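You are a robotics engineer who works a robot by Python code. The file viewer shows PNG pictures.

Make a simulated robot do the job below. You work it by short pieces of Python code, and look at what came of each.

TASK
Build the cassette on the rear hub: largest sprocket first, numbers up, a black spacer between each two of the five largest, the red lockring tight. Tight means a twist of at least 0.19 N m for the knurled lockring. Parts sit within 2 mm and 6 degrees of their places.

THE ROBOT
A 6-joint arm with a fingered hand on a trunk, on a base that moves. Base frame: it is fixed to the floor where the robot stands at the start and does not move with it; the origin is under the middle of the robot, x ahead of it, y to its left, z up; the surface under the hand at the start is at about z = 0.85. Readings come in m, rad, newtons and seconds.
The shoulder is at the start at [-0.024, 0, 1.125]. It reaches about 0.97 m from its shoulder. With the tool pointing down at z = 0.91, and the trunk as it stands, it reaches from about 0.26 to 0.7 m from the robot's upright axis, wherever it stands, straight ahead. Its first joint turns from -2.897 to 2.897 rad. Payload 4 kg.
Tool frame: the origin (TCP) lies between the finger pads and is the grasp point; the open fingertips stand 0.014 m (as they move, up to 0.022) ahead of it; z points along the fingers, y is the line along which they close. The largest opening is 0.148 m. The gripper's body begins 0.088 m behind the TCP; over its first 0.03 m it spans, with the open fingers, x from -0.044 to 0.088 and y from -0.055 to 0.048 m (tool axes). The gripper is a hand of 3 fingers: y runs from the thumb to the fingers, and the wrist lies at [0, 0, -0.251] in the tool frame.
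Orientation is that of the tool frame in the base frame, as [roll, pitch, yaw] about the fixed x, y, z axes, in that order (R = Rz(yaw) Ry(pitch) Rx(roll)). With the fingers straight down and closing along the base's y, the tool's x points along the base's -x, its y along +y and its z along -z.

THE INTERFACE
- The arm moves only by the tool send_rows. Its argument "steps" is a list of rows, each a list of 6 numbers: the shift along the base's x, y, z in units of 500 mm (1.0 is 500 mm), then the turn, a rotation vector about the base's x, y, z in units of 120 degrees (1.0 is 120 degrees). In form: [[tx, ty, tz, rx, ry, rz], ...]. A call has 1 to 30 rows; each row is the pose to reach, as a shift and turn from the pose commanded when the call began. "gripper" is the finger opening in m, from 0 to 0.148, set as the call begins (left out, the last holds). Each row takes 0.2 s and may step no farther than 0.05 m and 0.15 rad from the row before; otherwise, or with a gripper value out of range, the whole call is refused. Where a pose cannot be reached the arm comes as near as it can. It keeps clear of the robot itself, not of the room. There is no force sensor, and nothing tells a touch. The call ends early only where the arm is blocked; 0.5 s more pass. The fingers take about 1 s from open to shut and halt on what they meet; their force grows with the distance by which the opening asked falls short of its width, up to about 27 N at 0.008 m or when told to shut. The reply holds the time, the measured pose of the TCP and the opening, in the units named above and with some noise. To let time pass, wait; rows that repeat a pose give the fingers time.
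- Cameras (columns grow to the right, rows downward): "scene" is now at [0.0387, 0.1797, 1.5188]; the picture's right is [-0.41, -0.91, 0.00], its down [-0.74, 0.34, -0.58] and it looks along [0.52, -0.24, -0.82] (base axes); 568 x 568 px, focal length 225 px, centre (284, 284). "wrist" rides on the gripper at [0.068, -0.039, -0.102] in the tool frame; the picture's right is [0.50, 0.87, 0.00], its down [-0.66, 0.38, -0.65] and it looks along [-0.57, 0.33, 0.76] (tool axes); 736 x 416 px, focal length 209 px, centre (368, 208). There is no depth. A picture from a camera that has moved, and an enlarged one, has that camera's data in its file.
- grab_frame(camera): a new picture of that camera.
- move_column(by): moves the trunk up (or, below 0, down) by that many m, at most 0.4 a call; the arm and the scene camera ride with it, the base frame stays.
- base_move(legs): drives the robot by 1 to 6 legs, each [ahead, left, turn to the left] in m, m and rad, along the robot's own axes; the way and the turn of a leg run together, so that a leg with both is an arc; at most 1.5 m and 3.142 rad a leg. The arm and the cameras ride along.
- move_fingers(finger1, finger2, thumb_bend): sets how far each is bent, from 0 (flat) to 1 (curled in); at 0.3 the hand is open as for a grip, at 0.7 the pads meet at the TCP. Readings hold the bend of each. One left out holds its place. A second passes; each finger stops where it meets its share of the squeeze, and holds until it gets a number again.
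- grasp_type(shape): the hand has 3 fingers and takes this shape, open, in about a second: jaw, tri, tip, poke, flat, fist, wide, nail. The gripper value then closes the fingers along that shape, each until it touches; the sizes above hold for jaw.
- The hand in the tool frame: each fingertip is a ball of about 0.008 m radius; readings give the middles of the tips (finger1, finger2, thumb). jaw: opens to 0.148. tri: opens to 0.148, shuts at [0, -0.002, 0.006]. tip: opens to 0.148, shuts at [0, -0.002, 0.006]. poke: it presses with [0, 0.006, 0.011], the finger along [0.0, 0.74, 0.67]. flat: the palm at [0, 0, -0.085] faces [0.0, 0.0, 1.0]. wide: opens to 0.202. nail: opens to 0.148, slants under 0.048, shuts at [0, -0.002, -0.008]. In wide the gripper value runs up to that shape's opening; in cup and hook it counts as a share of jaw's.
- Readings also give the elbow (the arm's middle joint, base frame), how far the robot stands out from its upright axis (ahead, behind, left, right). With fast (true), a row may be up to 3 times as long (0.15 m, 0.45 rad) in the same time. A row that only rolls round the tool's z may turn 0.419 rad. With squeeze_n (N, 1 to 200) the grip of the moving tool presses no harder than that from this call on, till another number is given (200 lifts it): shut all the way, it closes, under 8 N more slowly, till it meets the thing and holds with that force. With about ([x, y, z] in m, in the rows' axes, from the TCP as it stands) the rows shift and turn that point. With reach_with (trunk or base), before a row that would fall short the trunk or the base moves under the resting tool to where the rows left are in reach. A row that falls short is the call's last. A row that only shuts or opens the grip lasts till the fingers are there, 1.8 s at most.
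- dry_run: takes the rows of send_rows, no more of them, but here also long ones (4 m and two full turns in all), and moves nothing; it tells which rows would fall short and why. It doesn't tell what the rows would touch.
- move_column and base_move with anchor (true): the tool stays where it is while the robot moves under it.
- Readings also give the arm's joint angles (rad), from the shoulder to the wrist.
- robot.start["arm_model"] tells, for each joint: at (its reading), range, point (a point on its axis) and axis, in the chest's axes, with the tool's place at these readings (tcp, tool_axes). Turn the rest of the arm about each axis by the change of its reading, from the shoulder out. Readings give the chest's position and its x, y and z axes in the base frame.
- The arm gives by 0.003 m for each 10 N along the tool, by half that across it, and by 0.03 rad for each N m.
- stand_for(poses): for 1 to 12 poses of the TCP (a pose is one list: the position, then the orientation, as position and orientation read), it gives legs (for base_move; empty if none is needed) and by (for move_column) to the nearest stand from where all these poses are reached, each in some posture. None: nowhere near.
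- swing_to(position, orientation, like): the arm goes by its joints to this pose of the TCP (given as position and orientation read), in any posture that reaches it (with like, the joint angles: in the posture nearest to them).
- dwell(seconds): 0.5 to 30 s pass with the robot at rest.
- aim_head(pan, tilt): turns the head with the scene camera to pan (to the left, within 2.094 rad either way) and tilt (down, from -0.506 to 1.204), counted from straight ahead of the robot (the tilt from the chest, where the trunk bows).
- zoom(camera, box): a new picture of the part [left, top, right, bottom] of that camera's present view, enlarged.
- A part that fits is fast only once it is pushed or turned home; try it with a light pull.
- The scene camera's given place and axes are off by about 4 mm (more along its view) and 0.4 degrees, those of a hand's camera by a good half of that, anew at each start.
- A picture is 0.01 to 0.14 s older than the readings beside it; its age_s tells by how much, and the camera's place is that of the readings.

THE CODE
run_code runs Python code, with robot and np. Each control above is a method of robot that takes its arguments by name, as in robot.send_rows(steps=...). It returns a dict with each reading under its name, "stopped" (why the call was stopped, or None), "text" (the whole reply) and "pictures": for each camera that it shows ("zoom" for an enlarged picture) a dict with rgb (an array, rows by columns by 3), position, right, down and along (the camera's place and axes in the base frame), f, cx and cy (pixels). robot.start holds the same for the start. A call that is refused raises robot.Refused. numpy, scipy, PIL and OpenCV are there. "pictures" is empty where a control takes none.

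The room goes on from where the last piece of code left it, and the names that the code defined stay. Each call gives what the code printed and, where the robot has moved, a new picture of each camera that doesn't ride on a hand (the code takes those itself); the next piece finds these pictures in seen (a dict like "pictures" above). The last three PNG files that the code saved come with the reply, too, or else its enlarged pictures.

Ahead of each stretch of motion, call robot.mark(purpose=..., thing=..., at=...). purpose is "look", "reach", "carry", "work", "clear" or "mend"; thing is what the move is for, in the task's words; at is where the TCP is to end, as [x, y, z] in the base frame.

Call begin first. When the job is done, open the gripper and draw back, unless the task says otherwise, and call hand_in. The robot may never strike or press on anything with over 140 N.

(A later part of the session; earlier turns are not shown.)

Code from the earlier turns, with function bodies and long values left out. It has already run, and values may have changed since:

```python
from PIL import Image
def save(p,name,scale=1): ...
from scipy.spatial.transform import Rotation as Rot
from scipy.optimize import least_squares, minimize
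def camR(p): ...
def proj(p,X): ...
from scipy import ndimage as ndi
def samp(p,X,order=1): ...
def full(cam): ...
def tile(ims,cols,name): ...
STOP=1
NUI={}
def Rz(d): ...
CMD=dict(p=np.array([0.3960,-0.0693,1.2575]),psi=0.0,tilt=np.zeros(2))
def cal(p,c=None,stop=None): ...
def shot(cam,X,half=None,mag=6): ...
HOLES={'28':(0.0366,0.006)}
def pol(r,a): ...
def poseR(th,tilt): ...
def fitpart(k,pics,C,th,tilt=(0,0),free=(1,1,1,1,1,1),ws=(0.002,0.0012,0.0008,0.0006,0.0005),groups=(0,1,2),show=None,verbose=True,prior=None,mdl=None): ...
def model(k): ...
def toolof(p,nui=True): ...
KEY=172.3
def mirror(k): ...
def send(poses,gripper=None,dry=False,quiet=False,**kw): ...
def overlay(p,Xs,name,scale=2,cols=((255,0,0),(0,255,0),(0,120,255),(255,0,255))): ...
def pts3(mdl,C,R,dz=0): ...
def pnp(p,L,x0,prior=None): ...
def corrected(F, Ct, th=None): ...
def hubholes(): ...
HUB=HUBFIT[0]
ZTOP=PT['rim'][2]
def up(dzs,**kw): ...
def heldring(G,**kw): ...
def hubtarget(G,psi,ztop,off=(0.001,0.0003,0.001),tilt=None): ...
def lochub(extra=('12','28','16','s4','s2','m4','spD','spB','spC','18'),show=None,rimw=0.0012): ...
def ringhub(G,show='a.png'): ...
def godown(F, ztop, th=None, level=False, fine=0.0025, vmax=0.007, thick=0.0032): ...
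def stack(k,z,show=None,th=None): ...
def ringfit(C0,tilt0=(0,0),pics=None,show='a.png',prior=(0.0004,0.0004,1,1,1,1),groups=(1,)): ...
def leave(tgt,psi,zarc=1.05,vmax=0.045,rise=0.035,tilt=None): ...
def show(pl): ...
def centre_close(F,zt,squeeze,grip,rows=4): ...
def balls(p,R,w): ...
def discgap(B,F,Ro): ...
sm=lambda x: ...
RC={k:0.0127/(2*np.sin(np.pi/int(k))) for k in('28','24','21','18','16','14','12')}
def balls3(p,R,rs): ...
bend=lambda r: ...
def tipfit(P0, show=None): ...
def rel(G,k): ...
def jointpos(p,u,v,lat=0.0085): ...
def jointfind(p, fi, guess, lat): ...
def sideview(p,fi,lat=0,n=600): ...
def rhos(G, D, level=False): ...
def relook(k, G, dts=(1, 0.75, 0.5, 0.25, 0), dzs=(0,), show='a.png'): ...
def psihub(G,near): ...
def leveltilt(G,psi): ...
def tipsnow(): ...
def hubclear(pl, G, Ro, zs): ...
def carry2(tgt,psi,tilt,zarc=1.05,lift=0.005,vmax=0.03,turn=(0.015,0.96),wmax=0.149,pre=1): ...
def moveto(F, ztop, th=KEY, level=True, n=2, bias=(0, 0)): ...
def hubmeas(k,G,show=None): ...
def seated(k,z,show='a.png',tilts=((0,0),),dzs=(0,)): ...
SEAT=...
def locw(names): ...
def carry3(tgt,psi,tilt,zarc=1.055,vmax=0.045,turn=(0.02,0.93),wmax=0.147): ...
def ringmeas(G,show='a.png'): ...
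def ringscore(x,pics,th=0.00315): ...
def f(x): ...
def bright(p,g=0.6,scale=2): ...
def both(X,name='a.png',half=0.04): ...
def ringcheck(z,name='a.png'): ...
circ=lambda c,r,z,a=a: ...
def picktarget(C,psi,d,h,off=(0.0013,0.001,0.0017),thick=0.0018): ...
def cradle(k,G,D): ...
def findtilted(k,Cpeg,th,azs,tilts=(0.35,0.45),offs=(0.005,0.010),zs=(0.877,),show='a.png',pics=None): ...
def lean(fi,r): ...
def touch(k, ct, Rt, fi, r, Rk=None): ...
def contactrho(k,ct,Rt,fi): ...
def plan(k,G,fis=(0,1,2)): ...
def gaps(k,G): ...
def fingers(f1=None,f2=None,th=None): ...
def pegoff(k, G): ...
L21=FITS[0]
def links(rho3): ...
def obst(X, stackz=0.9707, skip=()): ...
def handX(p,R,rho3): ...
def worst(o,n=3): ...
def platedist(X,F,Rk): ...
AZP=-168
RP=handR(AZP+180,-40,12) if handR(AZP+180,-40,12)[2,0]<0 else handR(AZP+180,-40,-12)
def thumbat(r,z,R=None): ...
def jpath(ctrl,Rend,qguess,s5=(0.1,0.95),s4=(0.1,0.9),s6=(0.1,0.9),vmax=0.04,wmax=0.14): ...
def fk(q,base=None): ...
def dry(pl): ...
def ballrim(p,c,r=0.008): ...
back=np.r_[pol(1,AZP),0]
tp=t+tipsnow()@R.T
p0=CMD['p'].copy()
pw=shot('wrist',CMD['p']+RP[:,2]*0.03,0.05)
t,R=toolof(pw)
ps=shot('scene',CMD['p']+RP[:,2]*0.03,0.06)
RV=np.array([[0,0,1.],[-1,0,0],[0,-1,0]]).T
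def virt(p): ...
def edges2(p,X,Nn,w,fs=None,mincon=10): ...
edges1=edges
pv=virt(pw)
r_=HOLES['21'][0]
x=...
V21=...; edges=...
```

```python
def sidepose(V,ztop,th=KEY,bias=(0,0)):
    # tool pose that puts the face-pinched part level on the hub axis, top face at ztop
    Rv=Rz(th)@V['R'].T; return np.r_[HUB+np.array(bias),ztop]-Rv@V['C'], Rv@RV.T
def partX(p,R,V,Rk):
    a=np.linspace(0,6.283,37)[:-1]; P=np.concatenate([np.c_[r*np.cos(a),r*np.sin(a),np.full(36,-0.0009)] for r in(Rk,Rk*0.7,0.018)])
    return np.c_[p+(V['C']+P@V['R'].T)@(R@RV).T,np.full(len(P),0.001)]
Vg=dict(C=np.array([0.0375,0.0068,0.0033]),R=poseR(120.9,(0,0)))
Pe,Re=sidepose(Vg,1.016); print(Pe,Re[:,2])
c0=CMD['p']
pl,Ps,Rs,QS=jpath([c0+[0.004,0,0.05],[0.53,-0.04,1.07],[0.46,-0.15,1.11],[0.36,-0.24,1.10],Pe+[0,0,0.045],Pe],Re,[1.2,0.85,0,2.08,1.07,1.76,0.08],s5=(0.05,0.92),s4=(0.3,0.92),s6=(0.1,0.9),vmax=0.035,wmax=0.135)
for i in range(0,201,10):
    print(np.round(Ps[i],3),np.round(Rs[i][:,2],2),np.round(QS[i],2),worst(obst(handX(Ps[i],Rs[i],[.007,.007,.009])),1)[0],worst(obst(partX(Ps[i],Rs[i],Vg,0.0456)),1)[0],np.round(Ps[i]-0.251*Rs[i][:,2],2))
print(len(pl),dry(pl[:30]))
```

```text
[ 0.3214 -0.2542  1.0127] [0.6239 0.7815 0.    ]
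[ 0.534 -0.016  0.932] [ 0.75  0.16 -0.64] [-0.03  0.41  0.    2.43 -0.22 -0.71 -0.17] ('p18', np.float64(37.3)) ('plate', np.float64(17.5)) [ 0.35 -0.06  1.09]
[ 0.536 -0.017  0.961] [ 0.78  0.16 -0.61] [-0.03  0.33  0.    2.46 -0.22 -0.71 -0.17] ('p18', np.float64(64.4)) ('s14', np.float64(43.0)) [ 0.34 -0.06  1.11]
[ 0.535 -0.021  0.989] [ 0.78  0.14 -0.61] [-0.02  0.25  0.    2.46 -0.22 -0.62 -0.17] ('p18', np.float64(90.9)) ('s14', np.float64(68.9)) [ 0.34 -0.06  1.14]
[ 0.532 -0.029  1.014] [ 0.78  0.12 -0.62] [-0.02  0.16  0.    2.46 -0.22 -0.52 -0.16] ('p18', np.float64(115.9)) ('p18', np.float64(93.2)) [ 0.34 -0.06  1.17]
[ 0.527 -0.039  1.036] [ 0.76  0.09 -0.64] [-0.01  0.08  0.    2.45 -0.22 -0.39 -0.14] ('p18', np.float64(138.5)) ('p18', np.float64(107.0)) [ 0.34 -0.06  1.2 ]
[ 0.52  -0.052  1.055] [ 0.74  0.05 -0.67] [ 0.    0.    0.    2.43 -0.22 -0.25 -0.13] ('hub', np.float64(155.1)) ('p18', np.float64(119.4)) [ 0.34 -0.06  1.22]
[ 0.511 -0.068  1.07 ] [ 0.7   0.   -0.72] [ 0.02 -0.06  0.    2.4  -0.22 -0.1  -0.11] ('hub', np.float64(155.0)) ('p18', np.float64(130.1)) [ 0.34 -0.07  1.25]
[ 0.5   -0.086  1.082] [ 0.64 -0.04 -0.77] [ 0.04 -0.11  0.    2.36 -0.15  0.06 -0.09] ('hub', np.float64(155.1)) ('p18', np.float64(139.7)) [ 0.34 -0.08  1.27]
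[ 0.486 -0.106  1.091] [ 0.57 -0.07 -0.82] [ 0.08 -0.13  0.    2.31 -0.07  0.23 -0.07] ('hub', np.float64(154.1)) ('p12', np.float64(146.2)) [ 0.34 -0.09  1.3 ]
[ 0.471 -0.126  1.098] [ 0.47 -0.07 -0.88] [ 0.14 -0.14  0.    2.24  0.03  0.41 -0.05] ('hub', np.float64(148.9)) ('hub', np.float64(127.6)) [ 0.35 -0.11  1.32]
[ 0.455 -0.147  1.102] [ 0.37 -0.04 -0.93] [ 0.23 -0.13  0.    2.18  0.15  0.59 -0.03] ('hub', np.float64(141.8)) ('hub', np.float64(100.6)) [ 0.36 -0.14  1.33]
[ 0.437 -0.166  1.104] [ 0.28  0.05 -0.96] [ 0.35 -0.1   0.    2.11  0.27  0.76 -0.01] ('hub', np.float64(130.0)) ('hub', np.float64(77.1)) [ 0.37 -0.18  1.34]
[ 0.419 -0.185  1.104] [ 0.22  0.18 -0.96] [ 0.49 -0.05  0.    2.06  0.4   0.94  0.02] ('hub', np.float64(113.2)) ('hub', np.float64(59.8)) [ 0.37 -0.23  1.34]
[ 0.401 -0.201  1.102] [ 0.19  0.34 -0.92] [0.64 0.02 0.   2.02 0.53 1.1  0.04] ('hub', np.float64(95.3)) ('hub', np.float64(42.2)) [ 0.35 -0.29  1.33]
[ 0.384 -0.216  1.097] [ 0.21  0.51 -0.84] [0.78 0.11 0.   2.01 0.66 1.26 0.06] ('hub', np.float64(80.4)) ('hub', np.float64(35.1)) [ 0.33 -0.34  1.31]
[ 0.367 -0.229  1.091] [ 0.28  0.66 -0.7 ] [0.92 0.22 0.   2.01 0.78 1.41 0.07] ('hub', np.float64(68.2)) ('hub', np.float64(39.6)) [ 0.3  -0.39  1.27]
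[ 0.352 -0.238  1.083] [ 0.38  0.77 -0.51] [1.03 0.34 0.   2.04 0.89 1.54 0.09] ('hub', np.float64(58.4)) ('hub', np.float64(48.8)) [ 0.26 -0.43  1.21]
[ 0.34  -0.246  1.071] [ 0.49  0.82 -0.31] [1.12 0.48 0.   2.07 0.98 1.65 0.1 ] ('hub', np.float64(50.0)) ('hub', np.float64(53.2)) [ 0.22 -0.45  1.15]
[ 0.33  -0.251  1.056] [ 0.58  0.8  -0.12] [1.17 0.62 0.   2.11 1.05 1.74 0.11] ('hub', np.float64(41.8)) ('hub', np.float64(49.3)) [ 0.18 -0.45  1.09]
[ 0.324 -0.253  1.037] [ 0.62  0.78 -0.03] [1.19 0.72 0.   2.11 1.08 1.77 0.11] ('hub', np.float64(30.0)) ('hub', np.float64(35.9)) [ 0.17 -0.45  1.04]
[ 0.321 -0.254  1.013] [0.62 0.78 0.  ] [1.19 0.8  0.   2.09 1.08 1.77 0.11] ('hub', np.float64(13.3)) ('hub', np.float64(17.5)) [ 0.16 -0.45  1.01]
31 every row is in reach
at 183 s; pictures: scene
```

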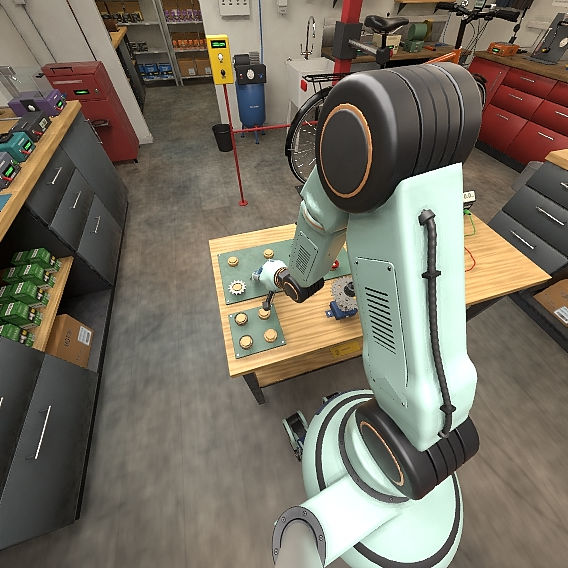

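```python
pl,Ps,Rs,QS=jpath([c0+[0.004,0,0.05],[0.53,-0.04,1.07],[0.46,-0.15,1.11],[0.36,-0.24,1.10],Pe+[0,0,0.045],Pe],Re,[1.2,0.85,0,2.08,1.07,1.76,0.08],s5=(0.05,0.92),s4=(0.3,0.92),s6=(0.1,0.9),vmax=0.035,wmax=0.143)
print(len(pl),dry(pl))
assert len(pl)<=30 and dry(pl).startswith('every')
robot.mark(purpose='mend',thing='21-tooth sprocket: turn it number up and carry it to the hub',at=[float(x) for x in Pe])
send(pl,gripper=0.0,squeeze_n=200)
pw=shot('wrist',np.r_[HUB,1.01],0.055); ps=shot('scene',np.r_[HUB,1.01],0.06)
overlay(virt(pw),[pts3(model('21'),Vg['C'],Vg['R'])],'a.png'); overlay(ps,[pts3(model('21'),np.r_[HUB,1.016],Rz(KEY))],'b.png')
```

```text
30 every row is in reach
stop 117 t 189.4 cmd [ 0.3214 -0.2542  1.0127] -126.4 read-cmd mm [ 0.7 -1.2  1. ] mrad [-4.2  4.7 -0.3] w 0.0037 q [1.187, 0.796, 0.0, 2.096, 1.079, 1.77, 0.117] chest [-0.0037, -0.0621, 1.1294]
  tips [[0.005, 0.003, 0.0046], [-0.0053, 0.0032, 0.0044], [-0.0007, -0.009, 0.0046]] [0.71, 0.71, 0.68]
at 189 s; pictures: scene, a.png, b.png
```

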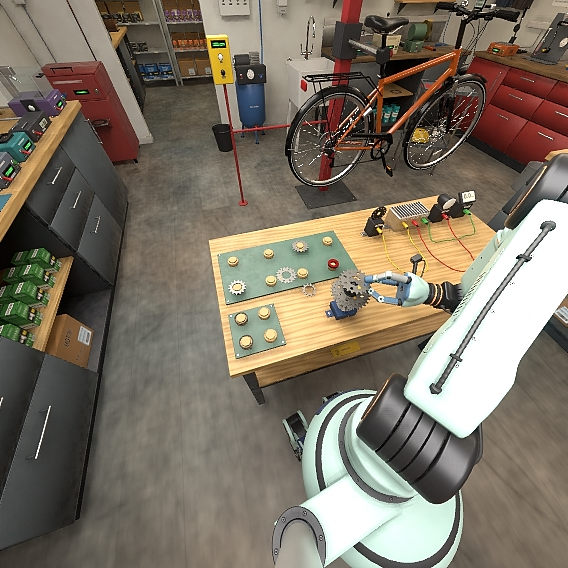

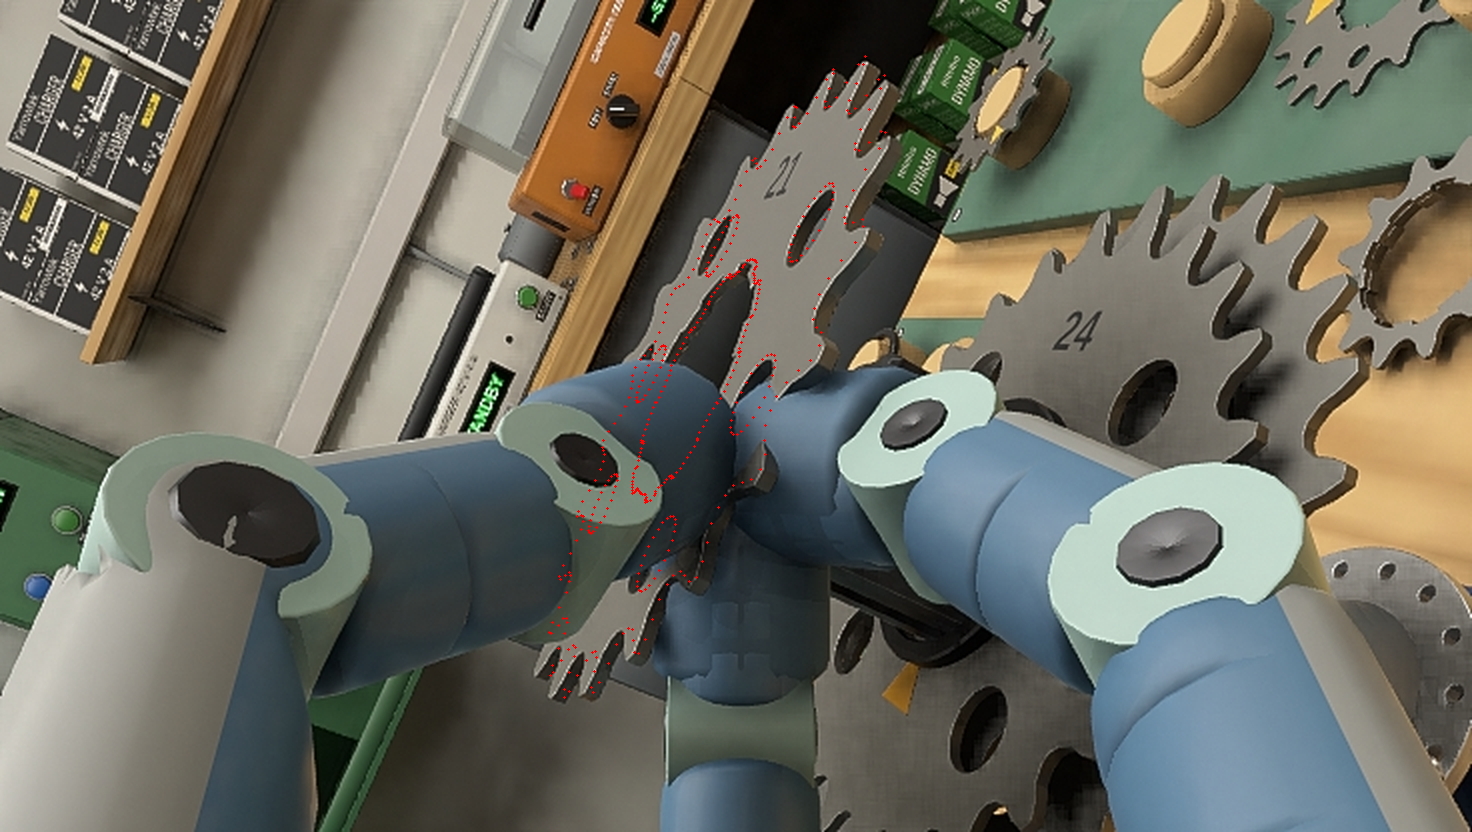

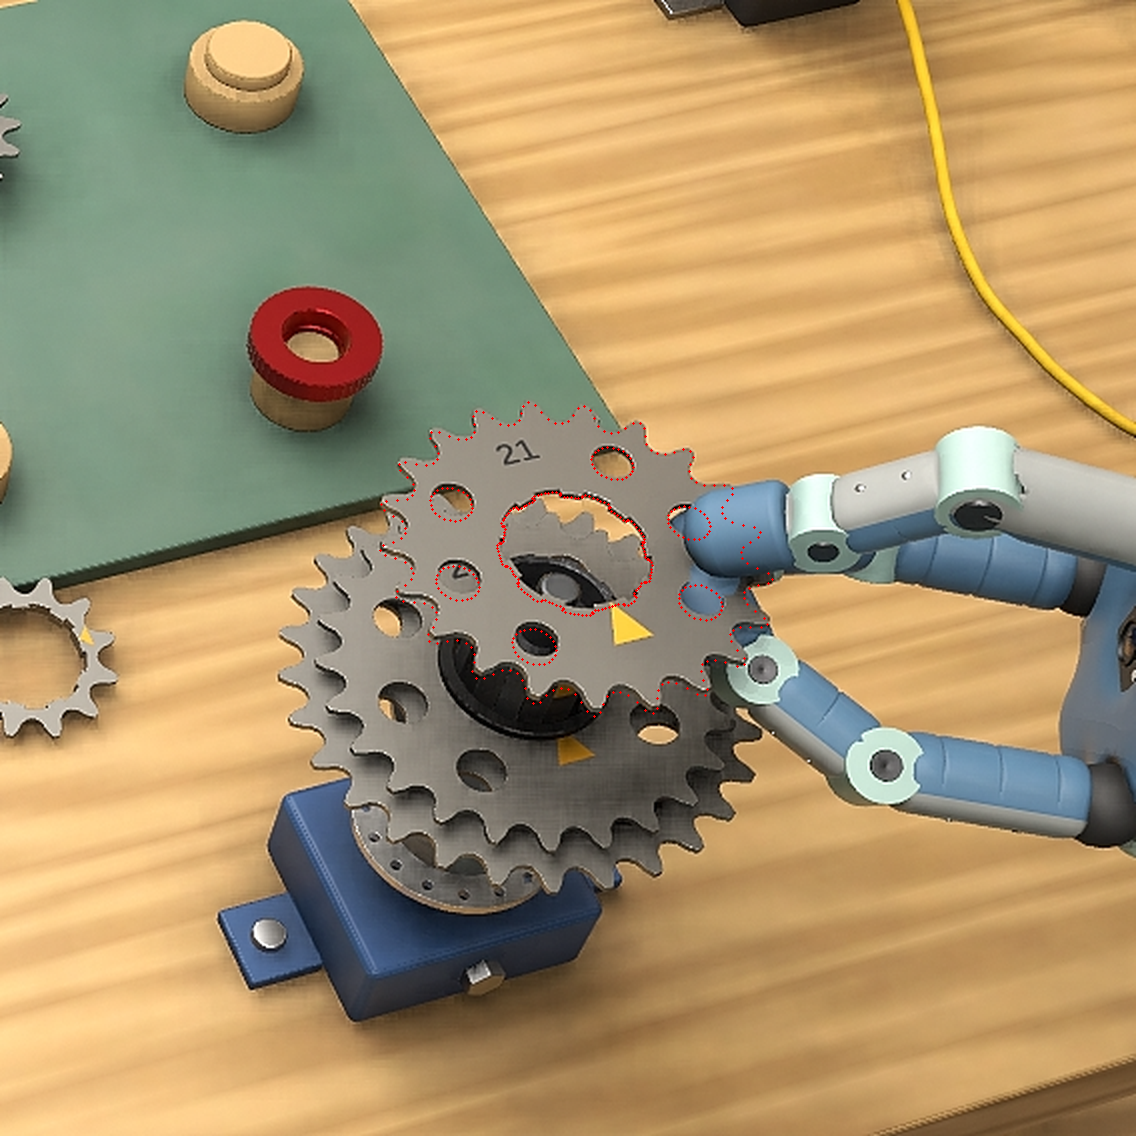

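```python
print({k:(np.round(v['C'],4),round(v['th'],2),np.round(np.degrees(v['tilt']),2)) for k,v in SEAT.items()})
def locseat(k,C0):
    # shift of this stop's wrist view that makes the seated sprocket fit its known place
    S=SEAT[k]
    for it in range(2):
        p=shot('wrist',S['C'],RC[k]*1.2)
        F=fitpart(k,[p],S['C'],S['th'],S['tilt'],free=(1,1,1,0,0,0),groups=(1,2),ws=(0.002,0.0012,0.0008,0.0005) if it==0 else (0.0006,0.0004),verbose=(it==1))
        d=S['C']-F['C']; key=('wrist',STOP); x=NUI.get(key,np.zeros(6)).copy(); x[:3]+=camR(p).T@d; NUI[key]=x; print('  shift',np.round(d*1000,2))
def sidemeas(k,V,ref,show='a.png',loc=True):
    if loc: locseat(ref,None)
    t,R=toolof(cal(dict(full('wrist'),cam='wrist'))); C=t+R@RV@V['C']
    pw=shot('wrist',C,RC[k]*1.15); pv=virt(pw); t,R=toolof(pw)
    V2=fitpart(k,[pv],V['C'],np.degrees(np.arctan2(V['R'][1,0],V['R'][0,0])),(-V['R'][1,2],V['R'][0,2]),ws=(0.002,0.0015,0.001,0.0007,0.0005))
    Cw=t+R@RV@V2['C']; Rw=R@RV@V2['R']; th=np.degrees(np.arctan2(Rw[1,0],Rw[0,0])); tl=np.array([-Rw[1,2],Rw[0,2]])
    ps=shot('scene',Cw,RC[k]*1.3); Fs=fitpart(k,[ps],Cw,th,tl,free=(1,1,0,1,1,1),ws=(0.002,0.0015,0.001,0.0008))
    print('wrist off',np.round((Cw[:2]-HUB)*1000,2),'top',round(Cw[2]*1000,2),'key',round(th,2),'tilt',np.round(np.degrees(tl),2),'| scene off',np.round((Fs['C'][:2]-HUB)*1000,2),'key',round(Fs['th'],2),'tilt',np.round(np.degrees(Fs['tilt']),2),'| true-cmd',np.round((t-CMD['p'])*1000,1))
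    if show:
        a=overlay(pv,[pts3(model(k),V2['C'],V2['R'])],None); b=overlay(ps,[pts3(model(k),Fs['C'],Fs['R']),circ(np.r_[HUB,0],0.0145,ZTOP)],None,scale=3)
        u,v=proj(ps,Fs['C'])[0]*3; u=int(np.clip(u,416,b.shape[1]-416)); v=int(np.clip(v,416,b.shape[0]-416))
        Image.fromarray(np.concatenate([a[:,300:1200],b[v-416:v+416,u-416:u+416]],1)).save(show)
    return V2,dict(C=Cw,R=Rw,th=th,tilt=tl),Fs
V21,Fw,Fs=sidemeas('21',Vg,'24')
```

```text
Traceback (most recent call last):
  File "code196", line 2, in <module>
    print({k:(np.round(v['C'],4),round(v['th'],2),np.round(np.degrees(v['tilt']),2)) for k,v in SEAT.items()})
                                                                      ~^^^^^^^^
KeyError: 'tilt'
at 189 s; pictures: none, as the robot has not moved
```

```python
for k,v in SEAT.items():
    v.setdefault('tilt',np.zeros(2)); print(k,{a:np.round(b,4) for a,b in v.items() if a in('C','th','tilt')})
def locseat(k,C0=None):
    # shift of this stop's wrist view that makes the seated sprocket fit its known place
    S=SEAT[k]
    for it in range(2):
        p=shot('wrist',S['C'],RC[k]*1.2)
        F=fitpart(k,[p],S['C'],S['th'],S['tilt'],free=(1,1,1,0,0,0),groups=(1,2),ws=(0.002,0.0012,0.0008,0.0005) if it==0 else (0.0006,0.0004),verbose=(it==1))
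        d=S['C']-F['C']; key=('wrist',STOP); x=NUI.get(key,np.zeros(6)).copy(); x[:3]+=camR(p).T@d; NUI[key]=x; print('  shift',np.round(d*1000,2))
def sidemeas(k,V,ref,show='a.png',loc=True):
    if loc: locseat(ref,None)
    t,R=toolof(cal(dict(full('wrist'),cam='wrist'))); C=t+R@RV@V['C']
    pw=shot('wrist',C,RC[k]*1.15); pv=virt(pw); t,R=toolof(pw)
    V2=fitpart(k,[pv],V['C'],np.degrees(np.arctan2(V['R'][1,0],V['R'][0,0])),(-V['R'][1,2],V['R'][0,2]),ws=(0.002,0.0015,0.001,0.0007,0.0005))
    Cw=t+R@RV@V2['C']; Rw=R@RV@V2['R']; th=np.degrees(np.arctan2(Rw[1,0],Rw[0,0])); tl=np.array([-Rw[1,2],Rw[0,2]])
    ps=shot('scene',Cw,RC[k]*1.3); Fs=fitpart(k,[ps],Cw,th,tl,free=(1,1,0,1,1,1),ws=(0.002,0.0015,0.001,0.0008))
    print('wrist off',np.round((Cw[:2]-HUB)*1000,2),'top',round(Cw[2]*1000,2),'key',round(th,2),'tilt',np.round(np.degrees(tl),2),'| scene off',np.round((Fs['C'][:2]-HUB)*1000,2),'key',round(Fs['th'],2),'tilt',np.round(np.degrees(Fs['tilt']),2),'| true-cmd',np.round((t-CMD['p'])*1000,1))
    if show:
        a=overlay(pv,[pts3(model(k),V2['C'],V2['R'])],None); b=overlay(ps,[pts3(model(k),Fs['C'],Fs['R']),circ(np.r_[HUB,0],0.0145,ZTOP)],None,scale=3)
        u,v=proj(ps,Fs['C'])[0]*3; u=int(np.clip(u,416,b.shape[1]-416)); v=int(np.clip(v,416,b.shape[0]-416))
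        Image.fromarray(np.concatenate([a[:,300:1200],b[v-416:v+416,u-416:u+416]],1)).save(show)
    return V2,dict(C=Cw,R=Rw,th=th,tilt=tl),Fs
V21,Fw,Fs=sidemeas('21',Vg,'24')
S=SEAT['24']; ps=shot('scene',S['C'],0.06); F=fitpart('24',[ps],S['C'],S['th'],S['tilt'],free=(1,1,0,1,0,0),groups=(1,2),ws=(0.001,0.0008)); print('scene 24 off',(F['C']-S['C'])*1000)
```

```text
28 {'C': array([ 0.3393, -0.2206,  0.9624]), 'th': np.float64(171.3), 'tilt': array([0., 0.])}
24 {'C': array([ 0.3392, -0.2207,  0.9675]), 'th': np.float64(172.3), 'tilt': array([0., 0.])}
  shift [-0.04 -0.95  0.41]
24 C [ 339.14 -220.76  967.51] th 172.3 tilt deg [0. 0.] sd [0.02 0.09 0.05 0.   0.   0.  ]
    [(1, 31, 216, -0.005, 0.284), (2, 22, 144, -0.065, 0.295)]
  shift [ 0.01  0.06 -0.01]
21 C [38.14  7.5   3.14] th 120.53 tilt deg [ 0.08 -0.81] sd [0.08 0.04 0.02 0.57 0.24 0.23]
    [(0, 6, 161, -0.005, 0.282), (1, 42, 189, 0.02, 0.237), (2, 19, 144, 0.055, 0.243)]
21 C [ 339.99 -220.78 1017.32] th 172.2 tilt deg [1.58 1.16] sd [0.01 0.01 0.   0.52 0.69 0.76]
    [(0, 150, 161, 0.108, 0.133), (1, 161, 189, 0.079, 0.103), (2, 113, 144, -0.027, 0.096)]
wrist off [1.4  0.86] top 1017.32 key 171.84 tilt [ 0.52 -0.26] | scene off [ 0.54 -0.13] key 172.2 tilt [1.58 1.16] | true-cmd [ 1.5 -0.1  1.6]
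24 C [ 339.11 -220.93  967.5 ] th 172.28 tilt deg [0. 0.] sd [0.02 0.02 0.   0.41 0.   0.  ]
    [(1, 151, 216, 0.052, 0.11), (2, 96, 144, 0.003, 0.107)]
scene 24 off [-0.038  -0.2276  0.    ]
at 189 s; pictures: a.png
```

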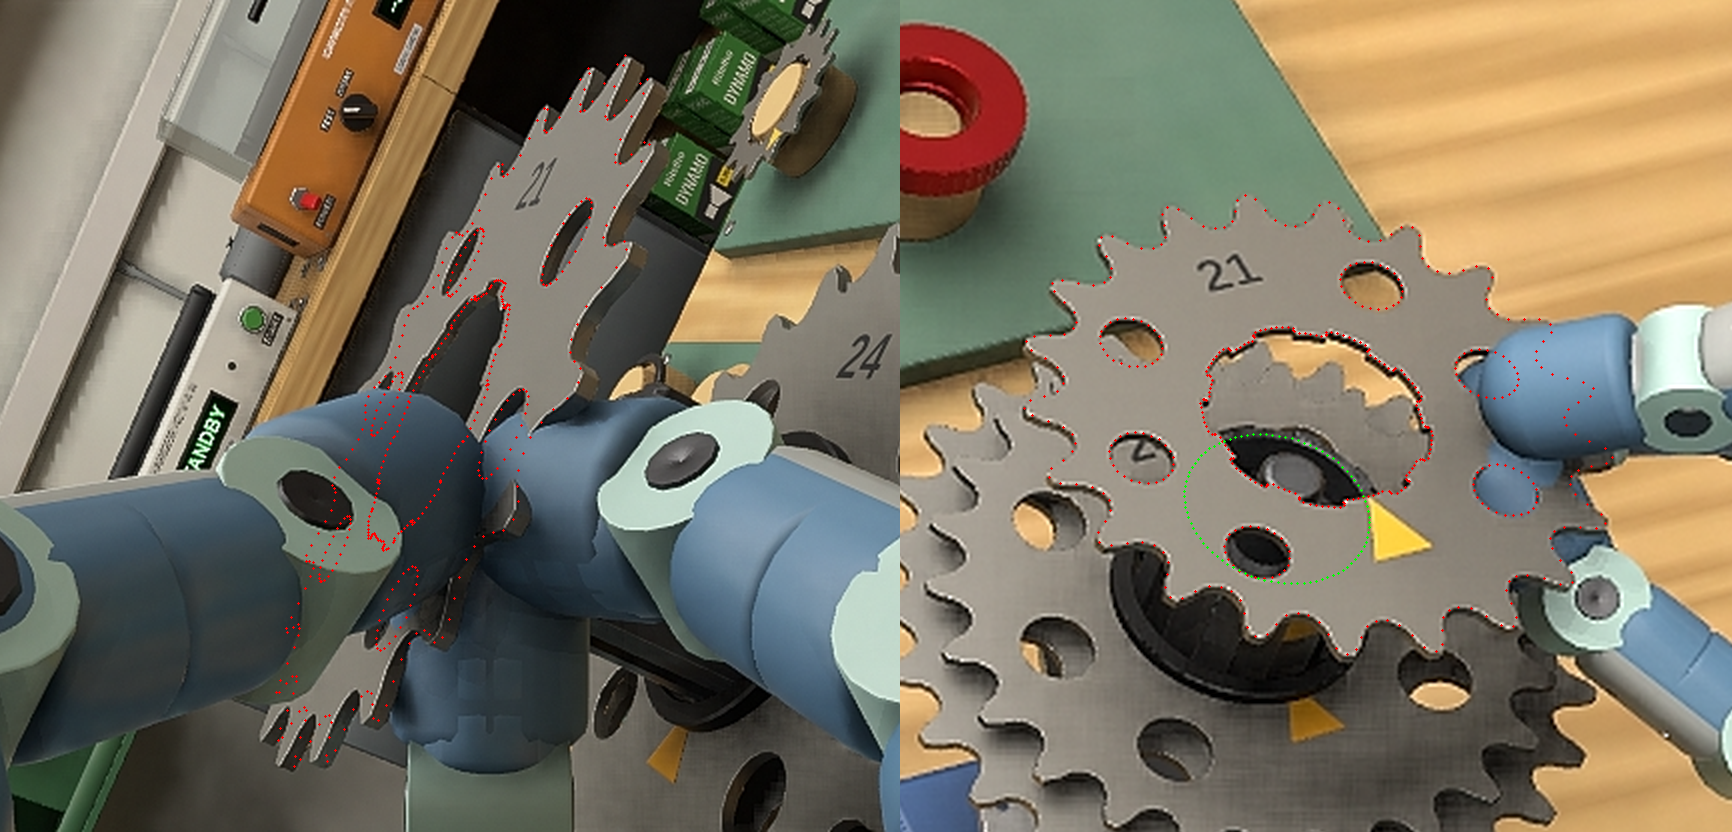

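```python
def imedges(p,X,Nn,w):
    uv=proj(p,X); T=np.cross([0,0,1.],Nn) if False else None
    return uv
def fitimg(k,pics,C,R,free=(1,1,1,1,1,1),ws=(8,5,3,2,2),groups=(0,1,2),mdl=None,prior=None,verbose=True):
    m,nn,g=mdl or model(k); sel=np.isin(g,groups); m=np.c_[m[sel],np.zeros(sel.sum())]; nn=np.c_[nn[sel],np.zeros(sel.sum())]; tt=np.cross([0,0,1.],nn)
    free=np.array(free,bool); x=np.zeros(6); C=np.array(C,float)
    pose=lambda z:(C+z[:3],Rot.from_rotvec(z[3:]).as_matrix()@R)
    for w in ws:
        c,Rr=pose(x); D=[]
        for p in pics:
            X=c+m@Rr.T; uv=proj(p,X); t2=proj(p,X+1e-4*tt@Rr.T)-uv; n2=np.c_[t2[:,1],-t2[:,0]]; n2/=np.linalg.norm(n2,axis=1)[:,None]
            n2*=np.sign(((proj(p,X+1e-4*nn@Rr.T)-uv)*n2).sum(1))[:,None]
            s=np.linspace(-w-1,w+1,41); Q=uv[:,None]+n2[:,None]*s[None,:,None]; im=p['rgb'].astype(float)
            v=np.stack([ndi.map_coordinates(im[...,j],[Q[...,1]-0.5,Q[...,0]-0.5],order=1,cval=np.nan) for j in range(3)],-1)
            ok=~np.isnan(v).any((1,2)); v=np.nan_to_num(v); gm=np.linalg.norm(ndi.gaussian_filter1d(v,max(1,0.6/(s[1]-s[0])),axis=1,order=1,mode='nearest'),axis=2)
            pk=(gm[:,1:-1]>=gm[:,:-2])&(gm[:,1:-1]>=gm[:,2:])&(gm[:,1:-1]>0.5*gm.max(1,keepdims=True)); kk=pk.argmax(1)+1; i=np.arange(len(kk)); a,b,c_=gm[i,kk-1],gm[i,kk],gm[i,kk+1]
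            e=s[kk]+np.clip(0.5*(a-c_)/np.minimum(a-2*b+c_,-1e-9),-1,1)*(s[1]-s[0]); ins=v[:,2]
            ok&=pk.any(1)&(np.abs(v.max(1)-v.min(1)).max(1)>14)&((ins.max(1)-ins.min(1))<0.22*ins.max(1)+4)&(ins[:,2]<ins[:,0]+5)
            D.append((p,m[ok],n2[ok],(uv+n2*e[:,None])[ok]))
        def f(y,raw=False):
            z=x.copy(); z[free]=y; c,Rr=pose(z); out=[((proj(p,c+mm@Rr.T)-E)*n2).sum(1) for p,mm,n2,E in D]
            if raw: return out
            r=np.concatenate(out)/0.35; r=np.sign(r)*np.sqrt(np.log1p((r/1.5)**2))*1.5
            return r if prior is None else np.r_[r,z/np.array(prior)]
        o=least_squares(f,x[free],x_scale=1e-3); x[free]=o.x
    res=f(o.x,True); c,Rr=pose(x); sd=np.zeros(6); sd[free]=np.sqrt(np.diag(np.linalg.pinv(o.jac.T@o.jac)))
    F=dict(C=c,R=Rr,th=np.degrees(np.arctan2(Rr[1,0],Rr[0,0])),tilt=np.array([-Rr[1,2],Rr[0,2]]),n=[int((np.abs(r)<0.8).sum()) for r in res])
    if verbose: print(k,'C',np.round(c*1000,2),'th',round(F['th'],2),'tilt',np.round(np.degrees(F['tilt']),2),'in',F['n'],'of',[len(r) for r in res],'mad',[round(float(np.median(np.abs(r))),2) for r in res],'sd',np.round(sd*1000,2))
    return F
NUI.pop(('wrist',STOP),None)
pw=shot('wrist',np.r_[HUB,1.016],0.05); pv=virt(pw)
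V21=fitimg('21',[pv],Vg['C'],Vg['R'])
for k in('24','28'):
    p=shot('wrist',SEAT[k]['C'],0.06); F=fitimg(k,[p],SEAT[k]['C'],Rz(SEAT[k]['th']),groups=(1,2),ws=(10,7,5,3,2,2)); 
    if k=='24': p24,F24w=p,F
tile([overlay(pv,[pts3(model('21'),V21['C'],V21['R'])],None)[:,300:1200],overlay(p24,[pts3(model('24'),F24w['C'],F24w['R'])],None)[:,300:1200]],2,'a.png')
t,R=toolof(pw); print('world',t+R@RV@V21['C'],(R@RV@V21['R'])[:,2])
```

```text
21 C [36.72  7.07  4.43] th 120.8 tilt [ 1.87 -0.8 ] in [254] of [313] mad [0.38] sd [0.08 0.03 0.02 0.4  0.32 0.58]
24 C [ 339.32 -219.89  968.86] th 172.08 tilt [ 0.01 -0.06] in [188] of [231] mad [0.24] sd [0.02 0.06 0.03 0.51 0.49 0.58]
28 C [ 339.48 -219.78  963.72] th 171.09 tilt [ 0.05 -0.06] in [136] of [214] mad [0.36] sd [0.02 0.05 0.03 0.55 0.44 0.57]
world [ 0.3403 -0.2203  1.0182] [ 0.02   -0.0286  0.9994]
at 189 s; pictures: a.png
```

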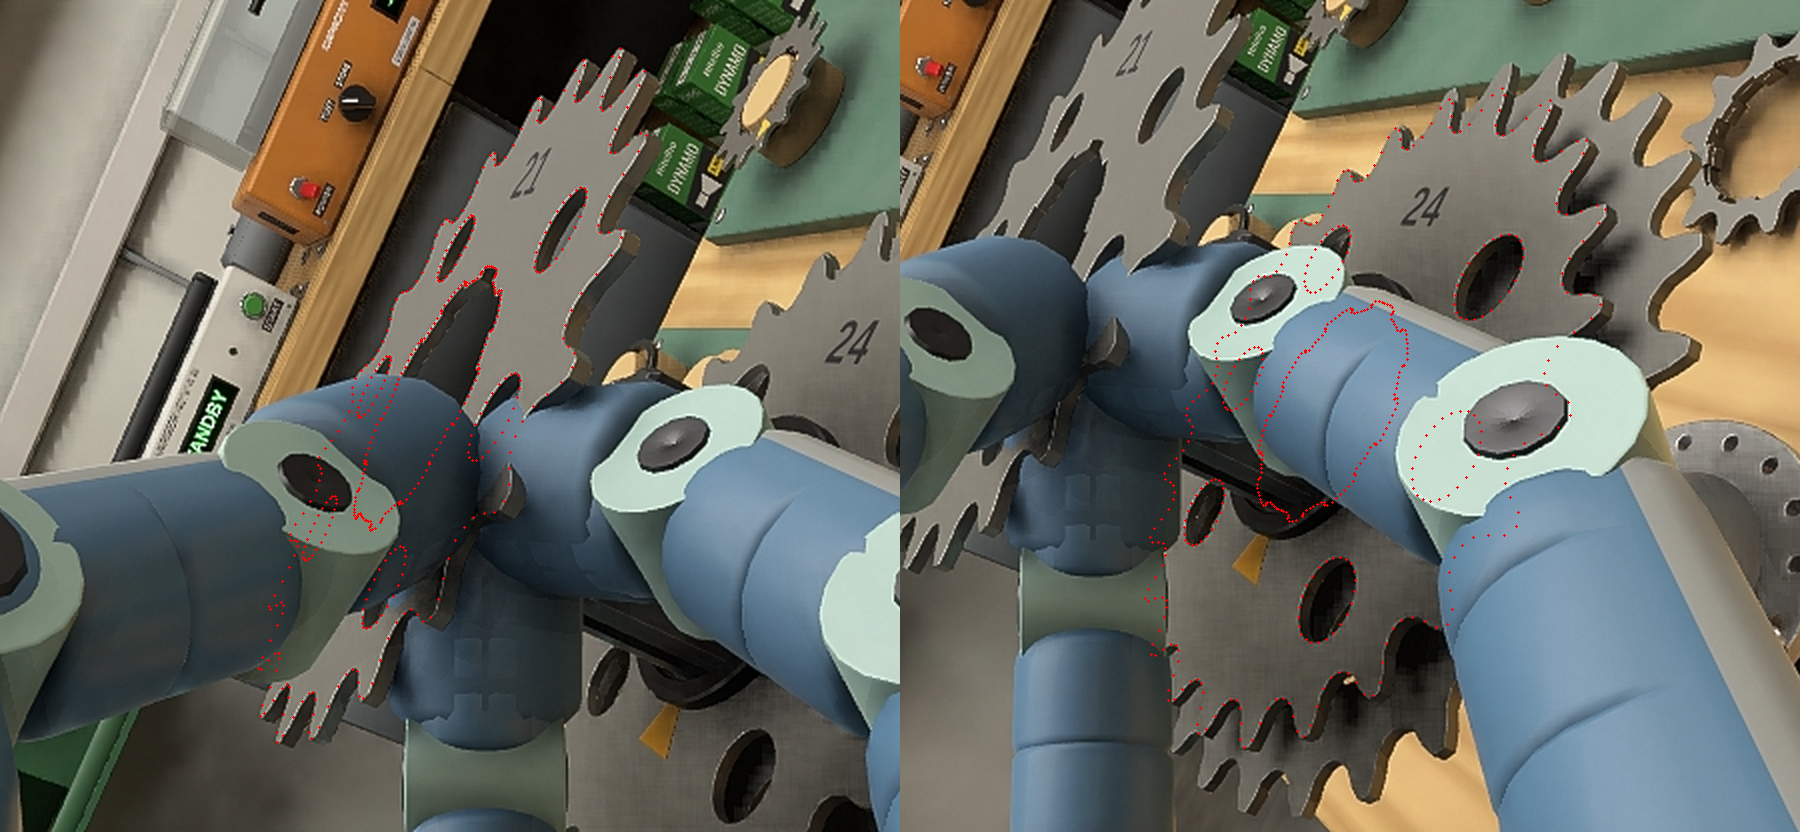

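```python
def sidemeas(k,V,ref,show='a.png'):
    NUI.pop(('wrist',STOP),None); S=SEAT[ref]
    p=shot('wrist',S['C'],RC[ref]*1.2); Fr=fitimg(ref,[p],S['C'],Rz(S['th']),groups=(1,2),ws=(10,7,5,3,2,2),prior=(1,1,1,0.003,0.003,0.004)); d=S['C']-Fr['C']
    t,R=toolof(p); pw=shot('wrist',t+R@RV@V['C'],RC[k]*1.15); pv=virt(pw)
    V2=fitimg(k,[pv],V['C'],V['R'],ws=(6,4,3,2,2))
    Cw=t+R@RV@V2['C']+d; Rw=R@RV@V2['R']; th=np.degrees(np.arctan2(Rw[1,0],Rw[0,0])); tl=np.array([-Rw[1,2],Rw[0,2]])
    ps=shot('scene',Cw,RC[k]*1.3); Fs=fitimg(k,[ps],Cw,Rw,free=(1,1,0,1,1,1),ws=(4,3,2,2))
    print('wrist off',np.round((Cw[:2]-HUB)*1000,2),'top',round(Cw[2]*1000,2),'key',round(th,2),'tilt',np.round(np.degrees(tl),2),'| scene off',np.round((Fs['C'][:2]-HUB)*1000,2),'key',round(Fs['th'],2),'tilt',np.round(np.degrees(Fs['tilt']),2),'| true-cmd',np.round((t+d-CMD['p'])*1000,1))
    if show:
        a=overlay(pv,[pts3(model(k),V2['C'],V2['R'])],None); b=overlay(ps,[pts3(model(k),Fs['C'],Fs['R']),circ(np.r_[HUB,0],0.0145,ZTOP)],None,scale=4)
        u,v=proj(ps,Fs['C'])[0]*4; u=int(np.clip(u,416,b.shape[1]-416)); v=int(np.clip(v,416,b.shape[0]-416))
        Image.fromarray(np.concatenate([a[:,450:1350],b[v-416:v+416,u-416:u+416]],1)).save(show)
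    return V2,dict(C=Cw,R=Rw,th=th,tilt=tl),Fs
V21,Fw,Fs=sidemeas('21',V21,'24',show=None)
Fm=dict(C=(Fw['C']+Fs['C'])/2,R=Fs['R'])
for zt in (0.9968,0.9925,0.990):
    p,R=corrected(Fm,np.r_[HUB,zt]); print(zt,worst(obst(handX(p,R,[.006,.006,.009])),1))
p,R=corrected(Fm,np.r_[HUB,0.9968]); p0=CMD['p'].copy()
robot.mark(purpose='carry',thing='21-tooth sprocket onto the hub',at=[float(x) for x in p-[0,0,0.005]])
send([(np.r_[p[:2],p[2]+(p0[2]-p[2])*f],R) for f in (0.8,0.45,0.15,0.0)])
V21,Fw,Fs=sidemeas('21',V21,'24')
```

```text
24 C [ 339.3  -219.92  968.89] th 172.14 tilt [ 0.01 -0.01] in [182] of [233] mad [0.27] sd [0.02 0.06 0.03 0.5  0.46 0.55]
21 C [36.7   7.07  4.43] th 120.79 tilt [ 1.85 -0.77] in [255] of [311] mad [0.4] sd [0.07 0.03 0.02 0.4  0.32 0.57]
21 C [ 340.23 -221.12 1016.83] th 172.24 tilt [1.49 1.03] in [420] of [440] mad [0.2] sd [0.01 0.01 0.   0.87 0.92 0.58]
wrist off [ 0.72 -0.42] top 1016.83 key 172.1 tilt [1.6  1.14] | scene off [ 0.78 -0.47] key 172.24 tilt [1.49 1.03] | true-cmd [ 1.4  0.1 -0.2]
0.9968 [('hub', np.float64(0.5))]
0.9925 [('hub', np.float64(-3.7))]
0.99 [('hub', np.float64(-6.2))]
stop 118 t 190.4 cmd [ 0.3207 -0.2539  0.9932] -126.4 read-cmd mm [ 1.5 -0.4  2. ] mrad [ 1.4  1.9 -1.7] w 0.0037 q [1.18, 0.843, 0.0, 2.079, 1.079, 1.751, 0.063] chest [-0.0037, -0.0622, 1.1294]
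  tips [[0.005, 0.003, 0.0046], [-0.0053, 0.0032, 0.0044], [-0.0007, -0.009, 0.0046]] [0.71, 0.71, 0.68]
24 C [ 338.95 -220.42  968.01] th 172.23 tilt [ 0.07 -0.02] in [153] of [176] mad [0.22] sd [0.03 0.08 0.04 0.54 0.54 0.67]
21 C [36.69  7.07  4.43] th 120.8 tilt [ 1.85 -0.77] in [253] of [308] mad [0.38] sd [0.08 0.03 0.02 0.4  0.32 0.57]
21 C [ 340.29 -221.08  997.66] th 172.24 tilt [ 0.33 -0.03] in [440] of [449] mad [0.16] sd [0.01 0.01 0.   0.94 1.   0.59]
wrist off [ 0.65 -0.29] top 997.66 key 172.19 tilt [ 0.48 -0.02] | scene off [ 0.85 -0.43] key 172.24 tilt [ 0.33 -0.03] | true-cmd [ 2.1 -0.2  0.5]
at 190 s; pictures: scene, a.png
```

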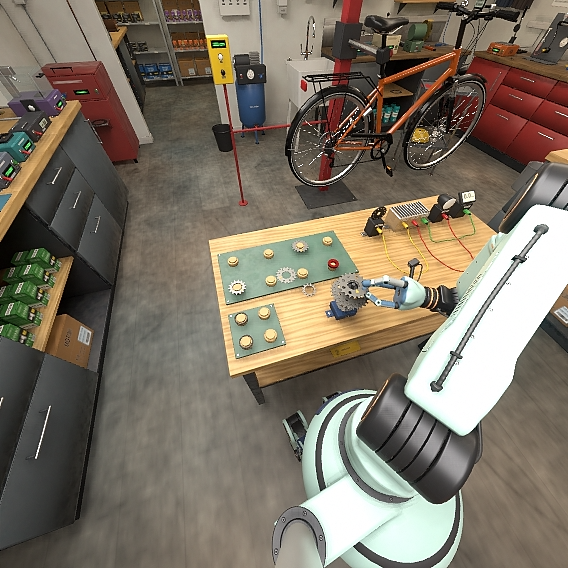

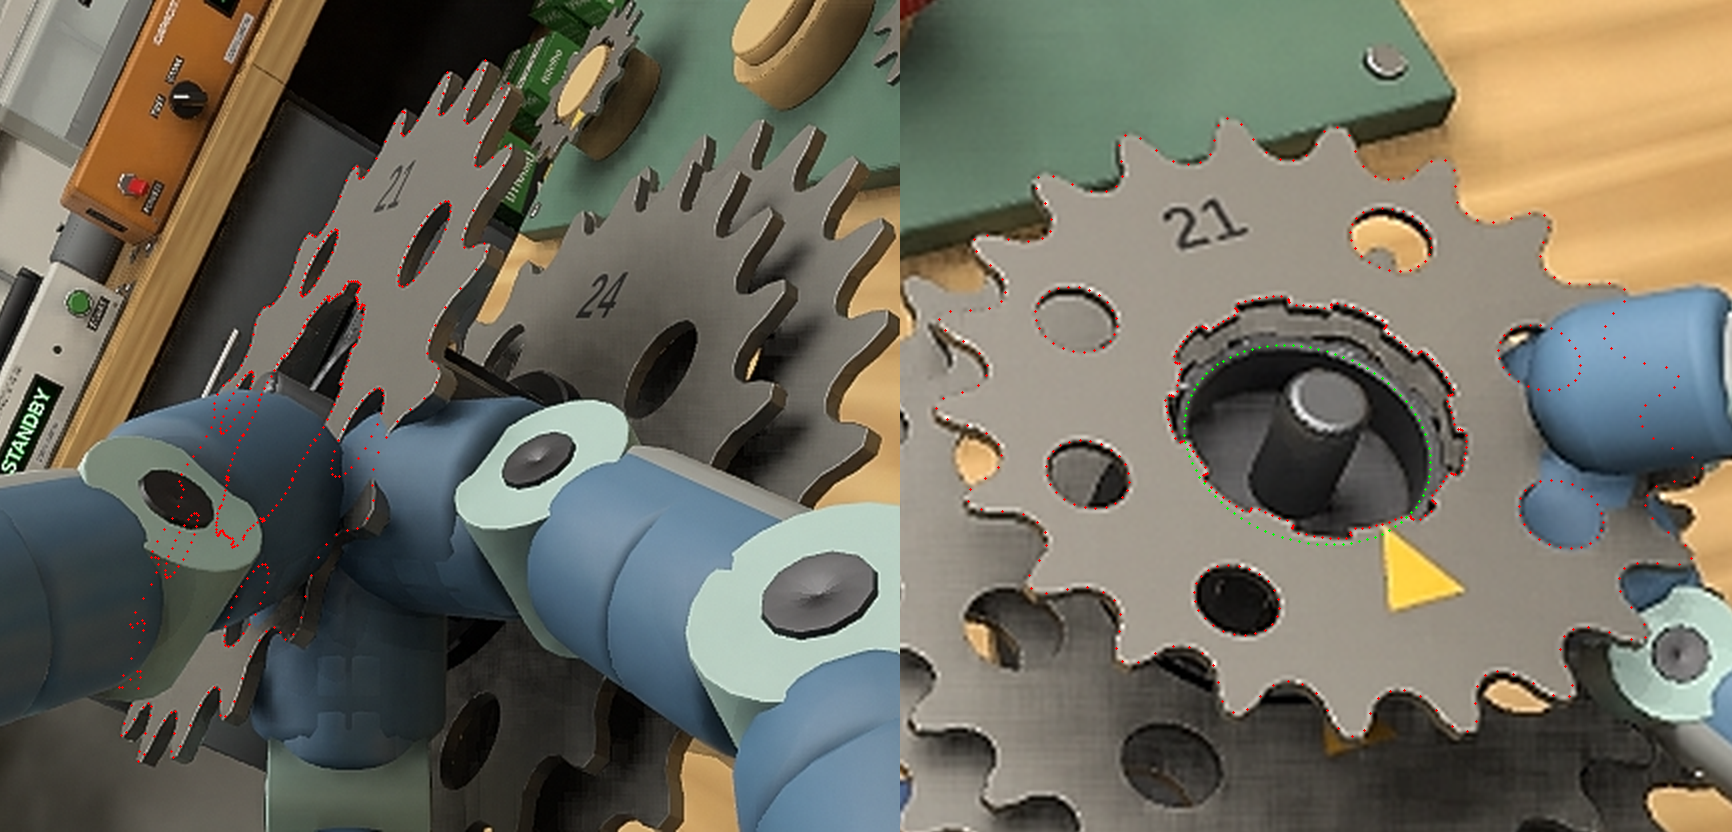

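```python
t,R=toolof(cal(dict(full('wrist'),cam='wrist'))); pw=shot('wrist',t+R@RV@V21['C'],RC['21']*1.15)
dip=jointpos(pw,(537+450)/2,458/2); pip=jointpos(pw,(820+450)/2,595/2,lat=0.0095); print('DIP',dip,'PIP',pip)
tt=CMD['p']+np.array([0.0021,-0.0002,0.0005])
def chain(fi,tip,dip,pip):
    a=np.radians((30,150,270)[fi]); er=np.array([np.cos(a),np.sin(a),0]); Q=[np.array(q[0]*er+[0,0,q[1]])/1000 for q in(tip,dip,pip)]
    return np.array([np.r_[A+(B-A)*u,0.008+0.001*(j+u)/2] for j,(A,B) in enumerate(zip(Q[:-1],Q[1:])) for u in np.linspace(0,1,11)])
for fi in (0,1):
    H=chain(fi,(6.0,4.5),dip,pip); X=np.c_[tt+H[:,:3]@R.T,H[:,3]]
    r=np.linalg.norm(X[:,:2]-HUB,axis=1)
    for Rk,zk in((0.0486,0.9675),(0.0567,0.9624)):
        g=np.hypot(np.maximum(r-Rk,0),X[:,2]-zk)-X[:,3]; i=g.argmin()
        # how far down until touch
        dz=np.where(r-Rk<X[:,3],X[:,2]-zk-np.sqrt(np.maximum(X[:,3]**2-np.maximum(r-Rk,0)**2,0)),1).min()
        print(fi,Rk,'gap',round(g[i]*1000,1),'at',i,'r',round(r[i]*1000,1),'room down',round(dz*1000,1))
save(shot('scene',np.r_[HUB,0.98]+[-0.03,-0.03,0],0.04),'a.png',2)
```

```text
DIP (np.float64(23.03137359045), np.float64(-9.59078178589741)) PIP (np.float64(39.00566596092841), np.float64(-39.63796263700289))
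0 0.0486 gap 7.7 at 10 r 54.0 room down 8.4
0 0.0567 gap 10.7 at 13 r 60.7 room down 11.1
1 0.0486 gap 5.0 at 12 r 50.9 room down 5.2
1 0.0567 gap 7.8 at 15 r 60.7 room down 8.2
at 190 s; pictures: a.png
```

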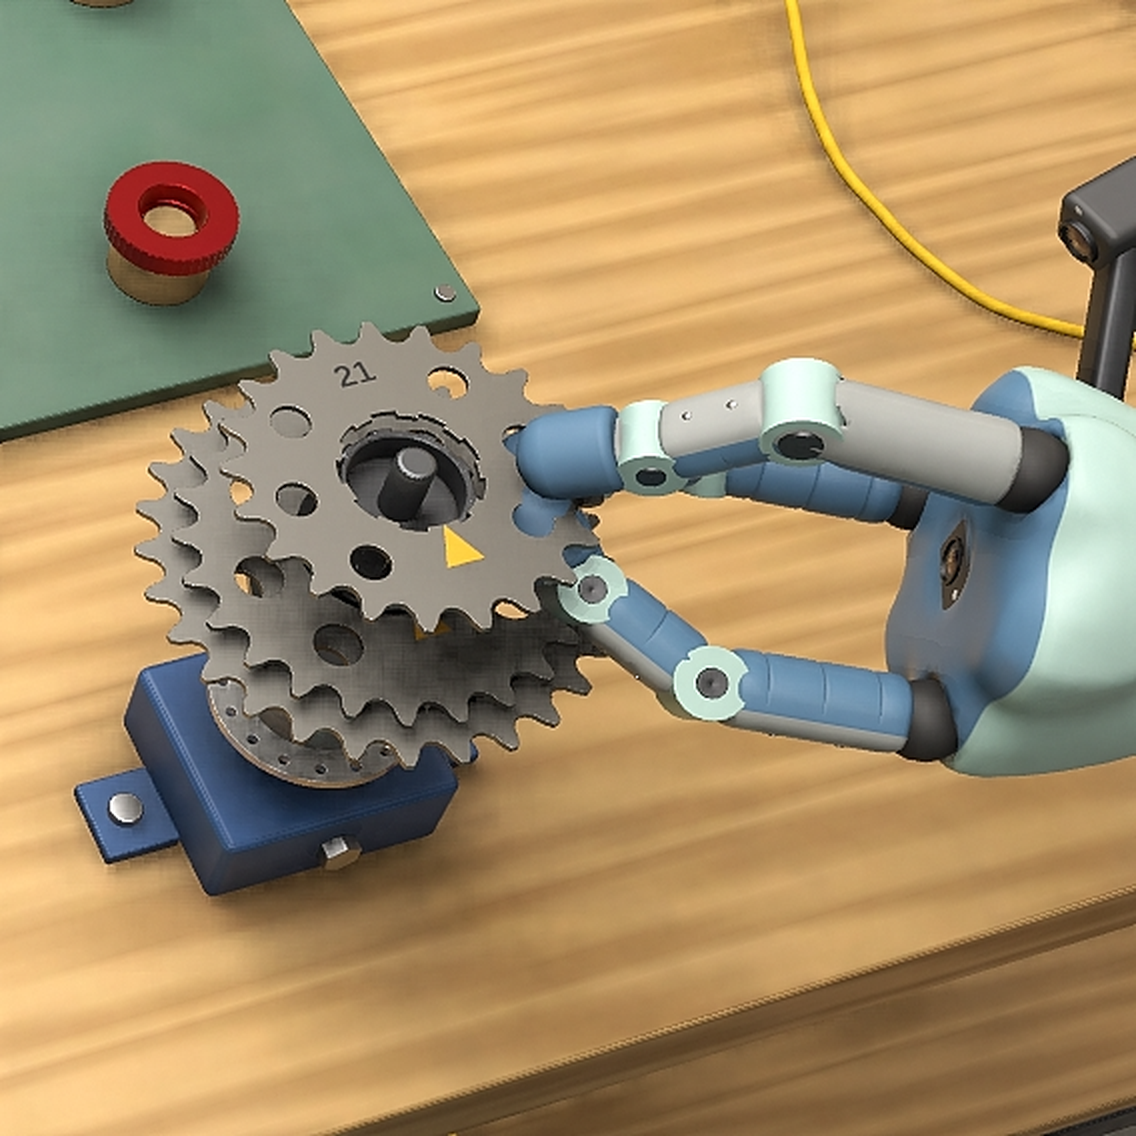

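```python
Fm=dict(C=(Fw['C']+Fs['C'])/2,R=Fs['R'])
p,R=corrected(Fm,np.r_[HUB,0.9956]); print((p-CMD['p'])*1000)
send([(p+[0,0,0.001],R),(p,R)])
V21,Fw,Fs=sidemeas('21',V21,'24')
```

```text
[-0.7161  0.3156 -1.8649]
stop 119 t 191.3 cmd [ 0.32   -0.2536  0.9913] -126.4 read-cmd mm [ 0.6 -0.3  2.8] mrad [-1.2  5.4 -2. ] w 0.0037 q [1.183, 0.841, 0.0, 2.08, 1.073, 1.742, 0.059] chest [-0.0038, -0.0621, 1.1294]
  tips [[0.005, 0.003, 0.0046], [-0.0053, 0.0032, 0.0044], [-0.0007, -0.009, 0.0046]] [0.71, 0.71, 0.68]
24 C [ 339.46 -220.72  966.94] th 172.37 tilt [0.03 0.06] in [140] of [184] mad [0.32] sd [0.03 0.08 0.04 0.56 0.59 0.73]
21 C [36.69  7.06  4.43] th 120.79 tilt [ 1.86 -0.77] in [246] of [310] mad [0.41] sd [0.07 0.03 0.02 0.41 0.32 0.59]
21 C [ 339.06 -221.14  995.5 ] th 172.27 tilt [-0.18  0.17] in [428] of [450] mad [0.18] sd [0.01 0.01 0.   0.94 1.02 0.59]
wrist off [-0.51 -0.25] top 995.5 key 172.25 tilt [-0.07  0.24] | scene off [-0.38 -0.5 ] key 172.27 tilt [-0.18  0.17] | true-cmd [ 1.7 -0.6  0.6]
at 191 s; pictures: scene, a.png
```

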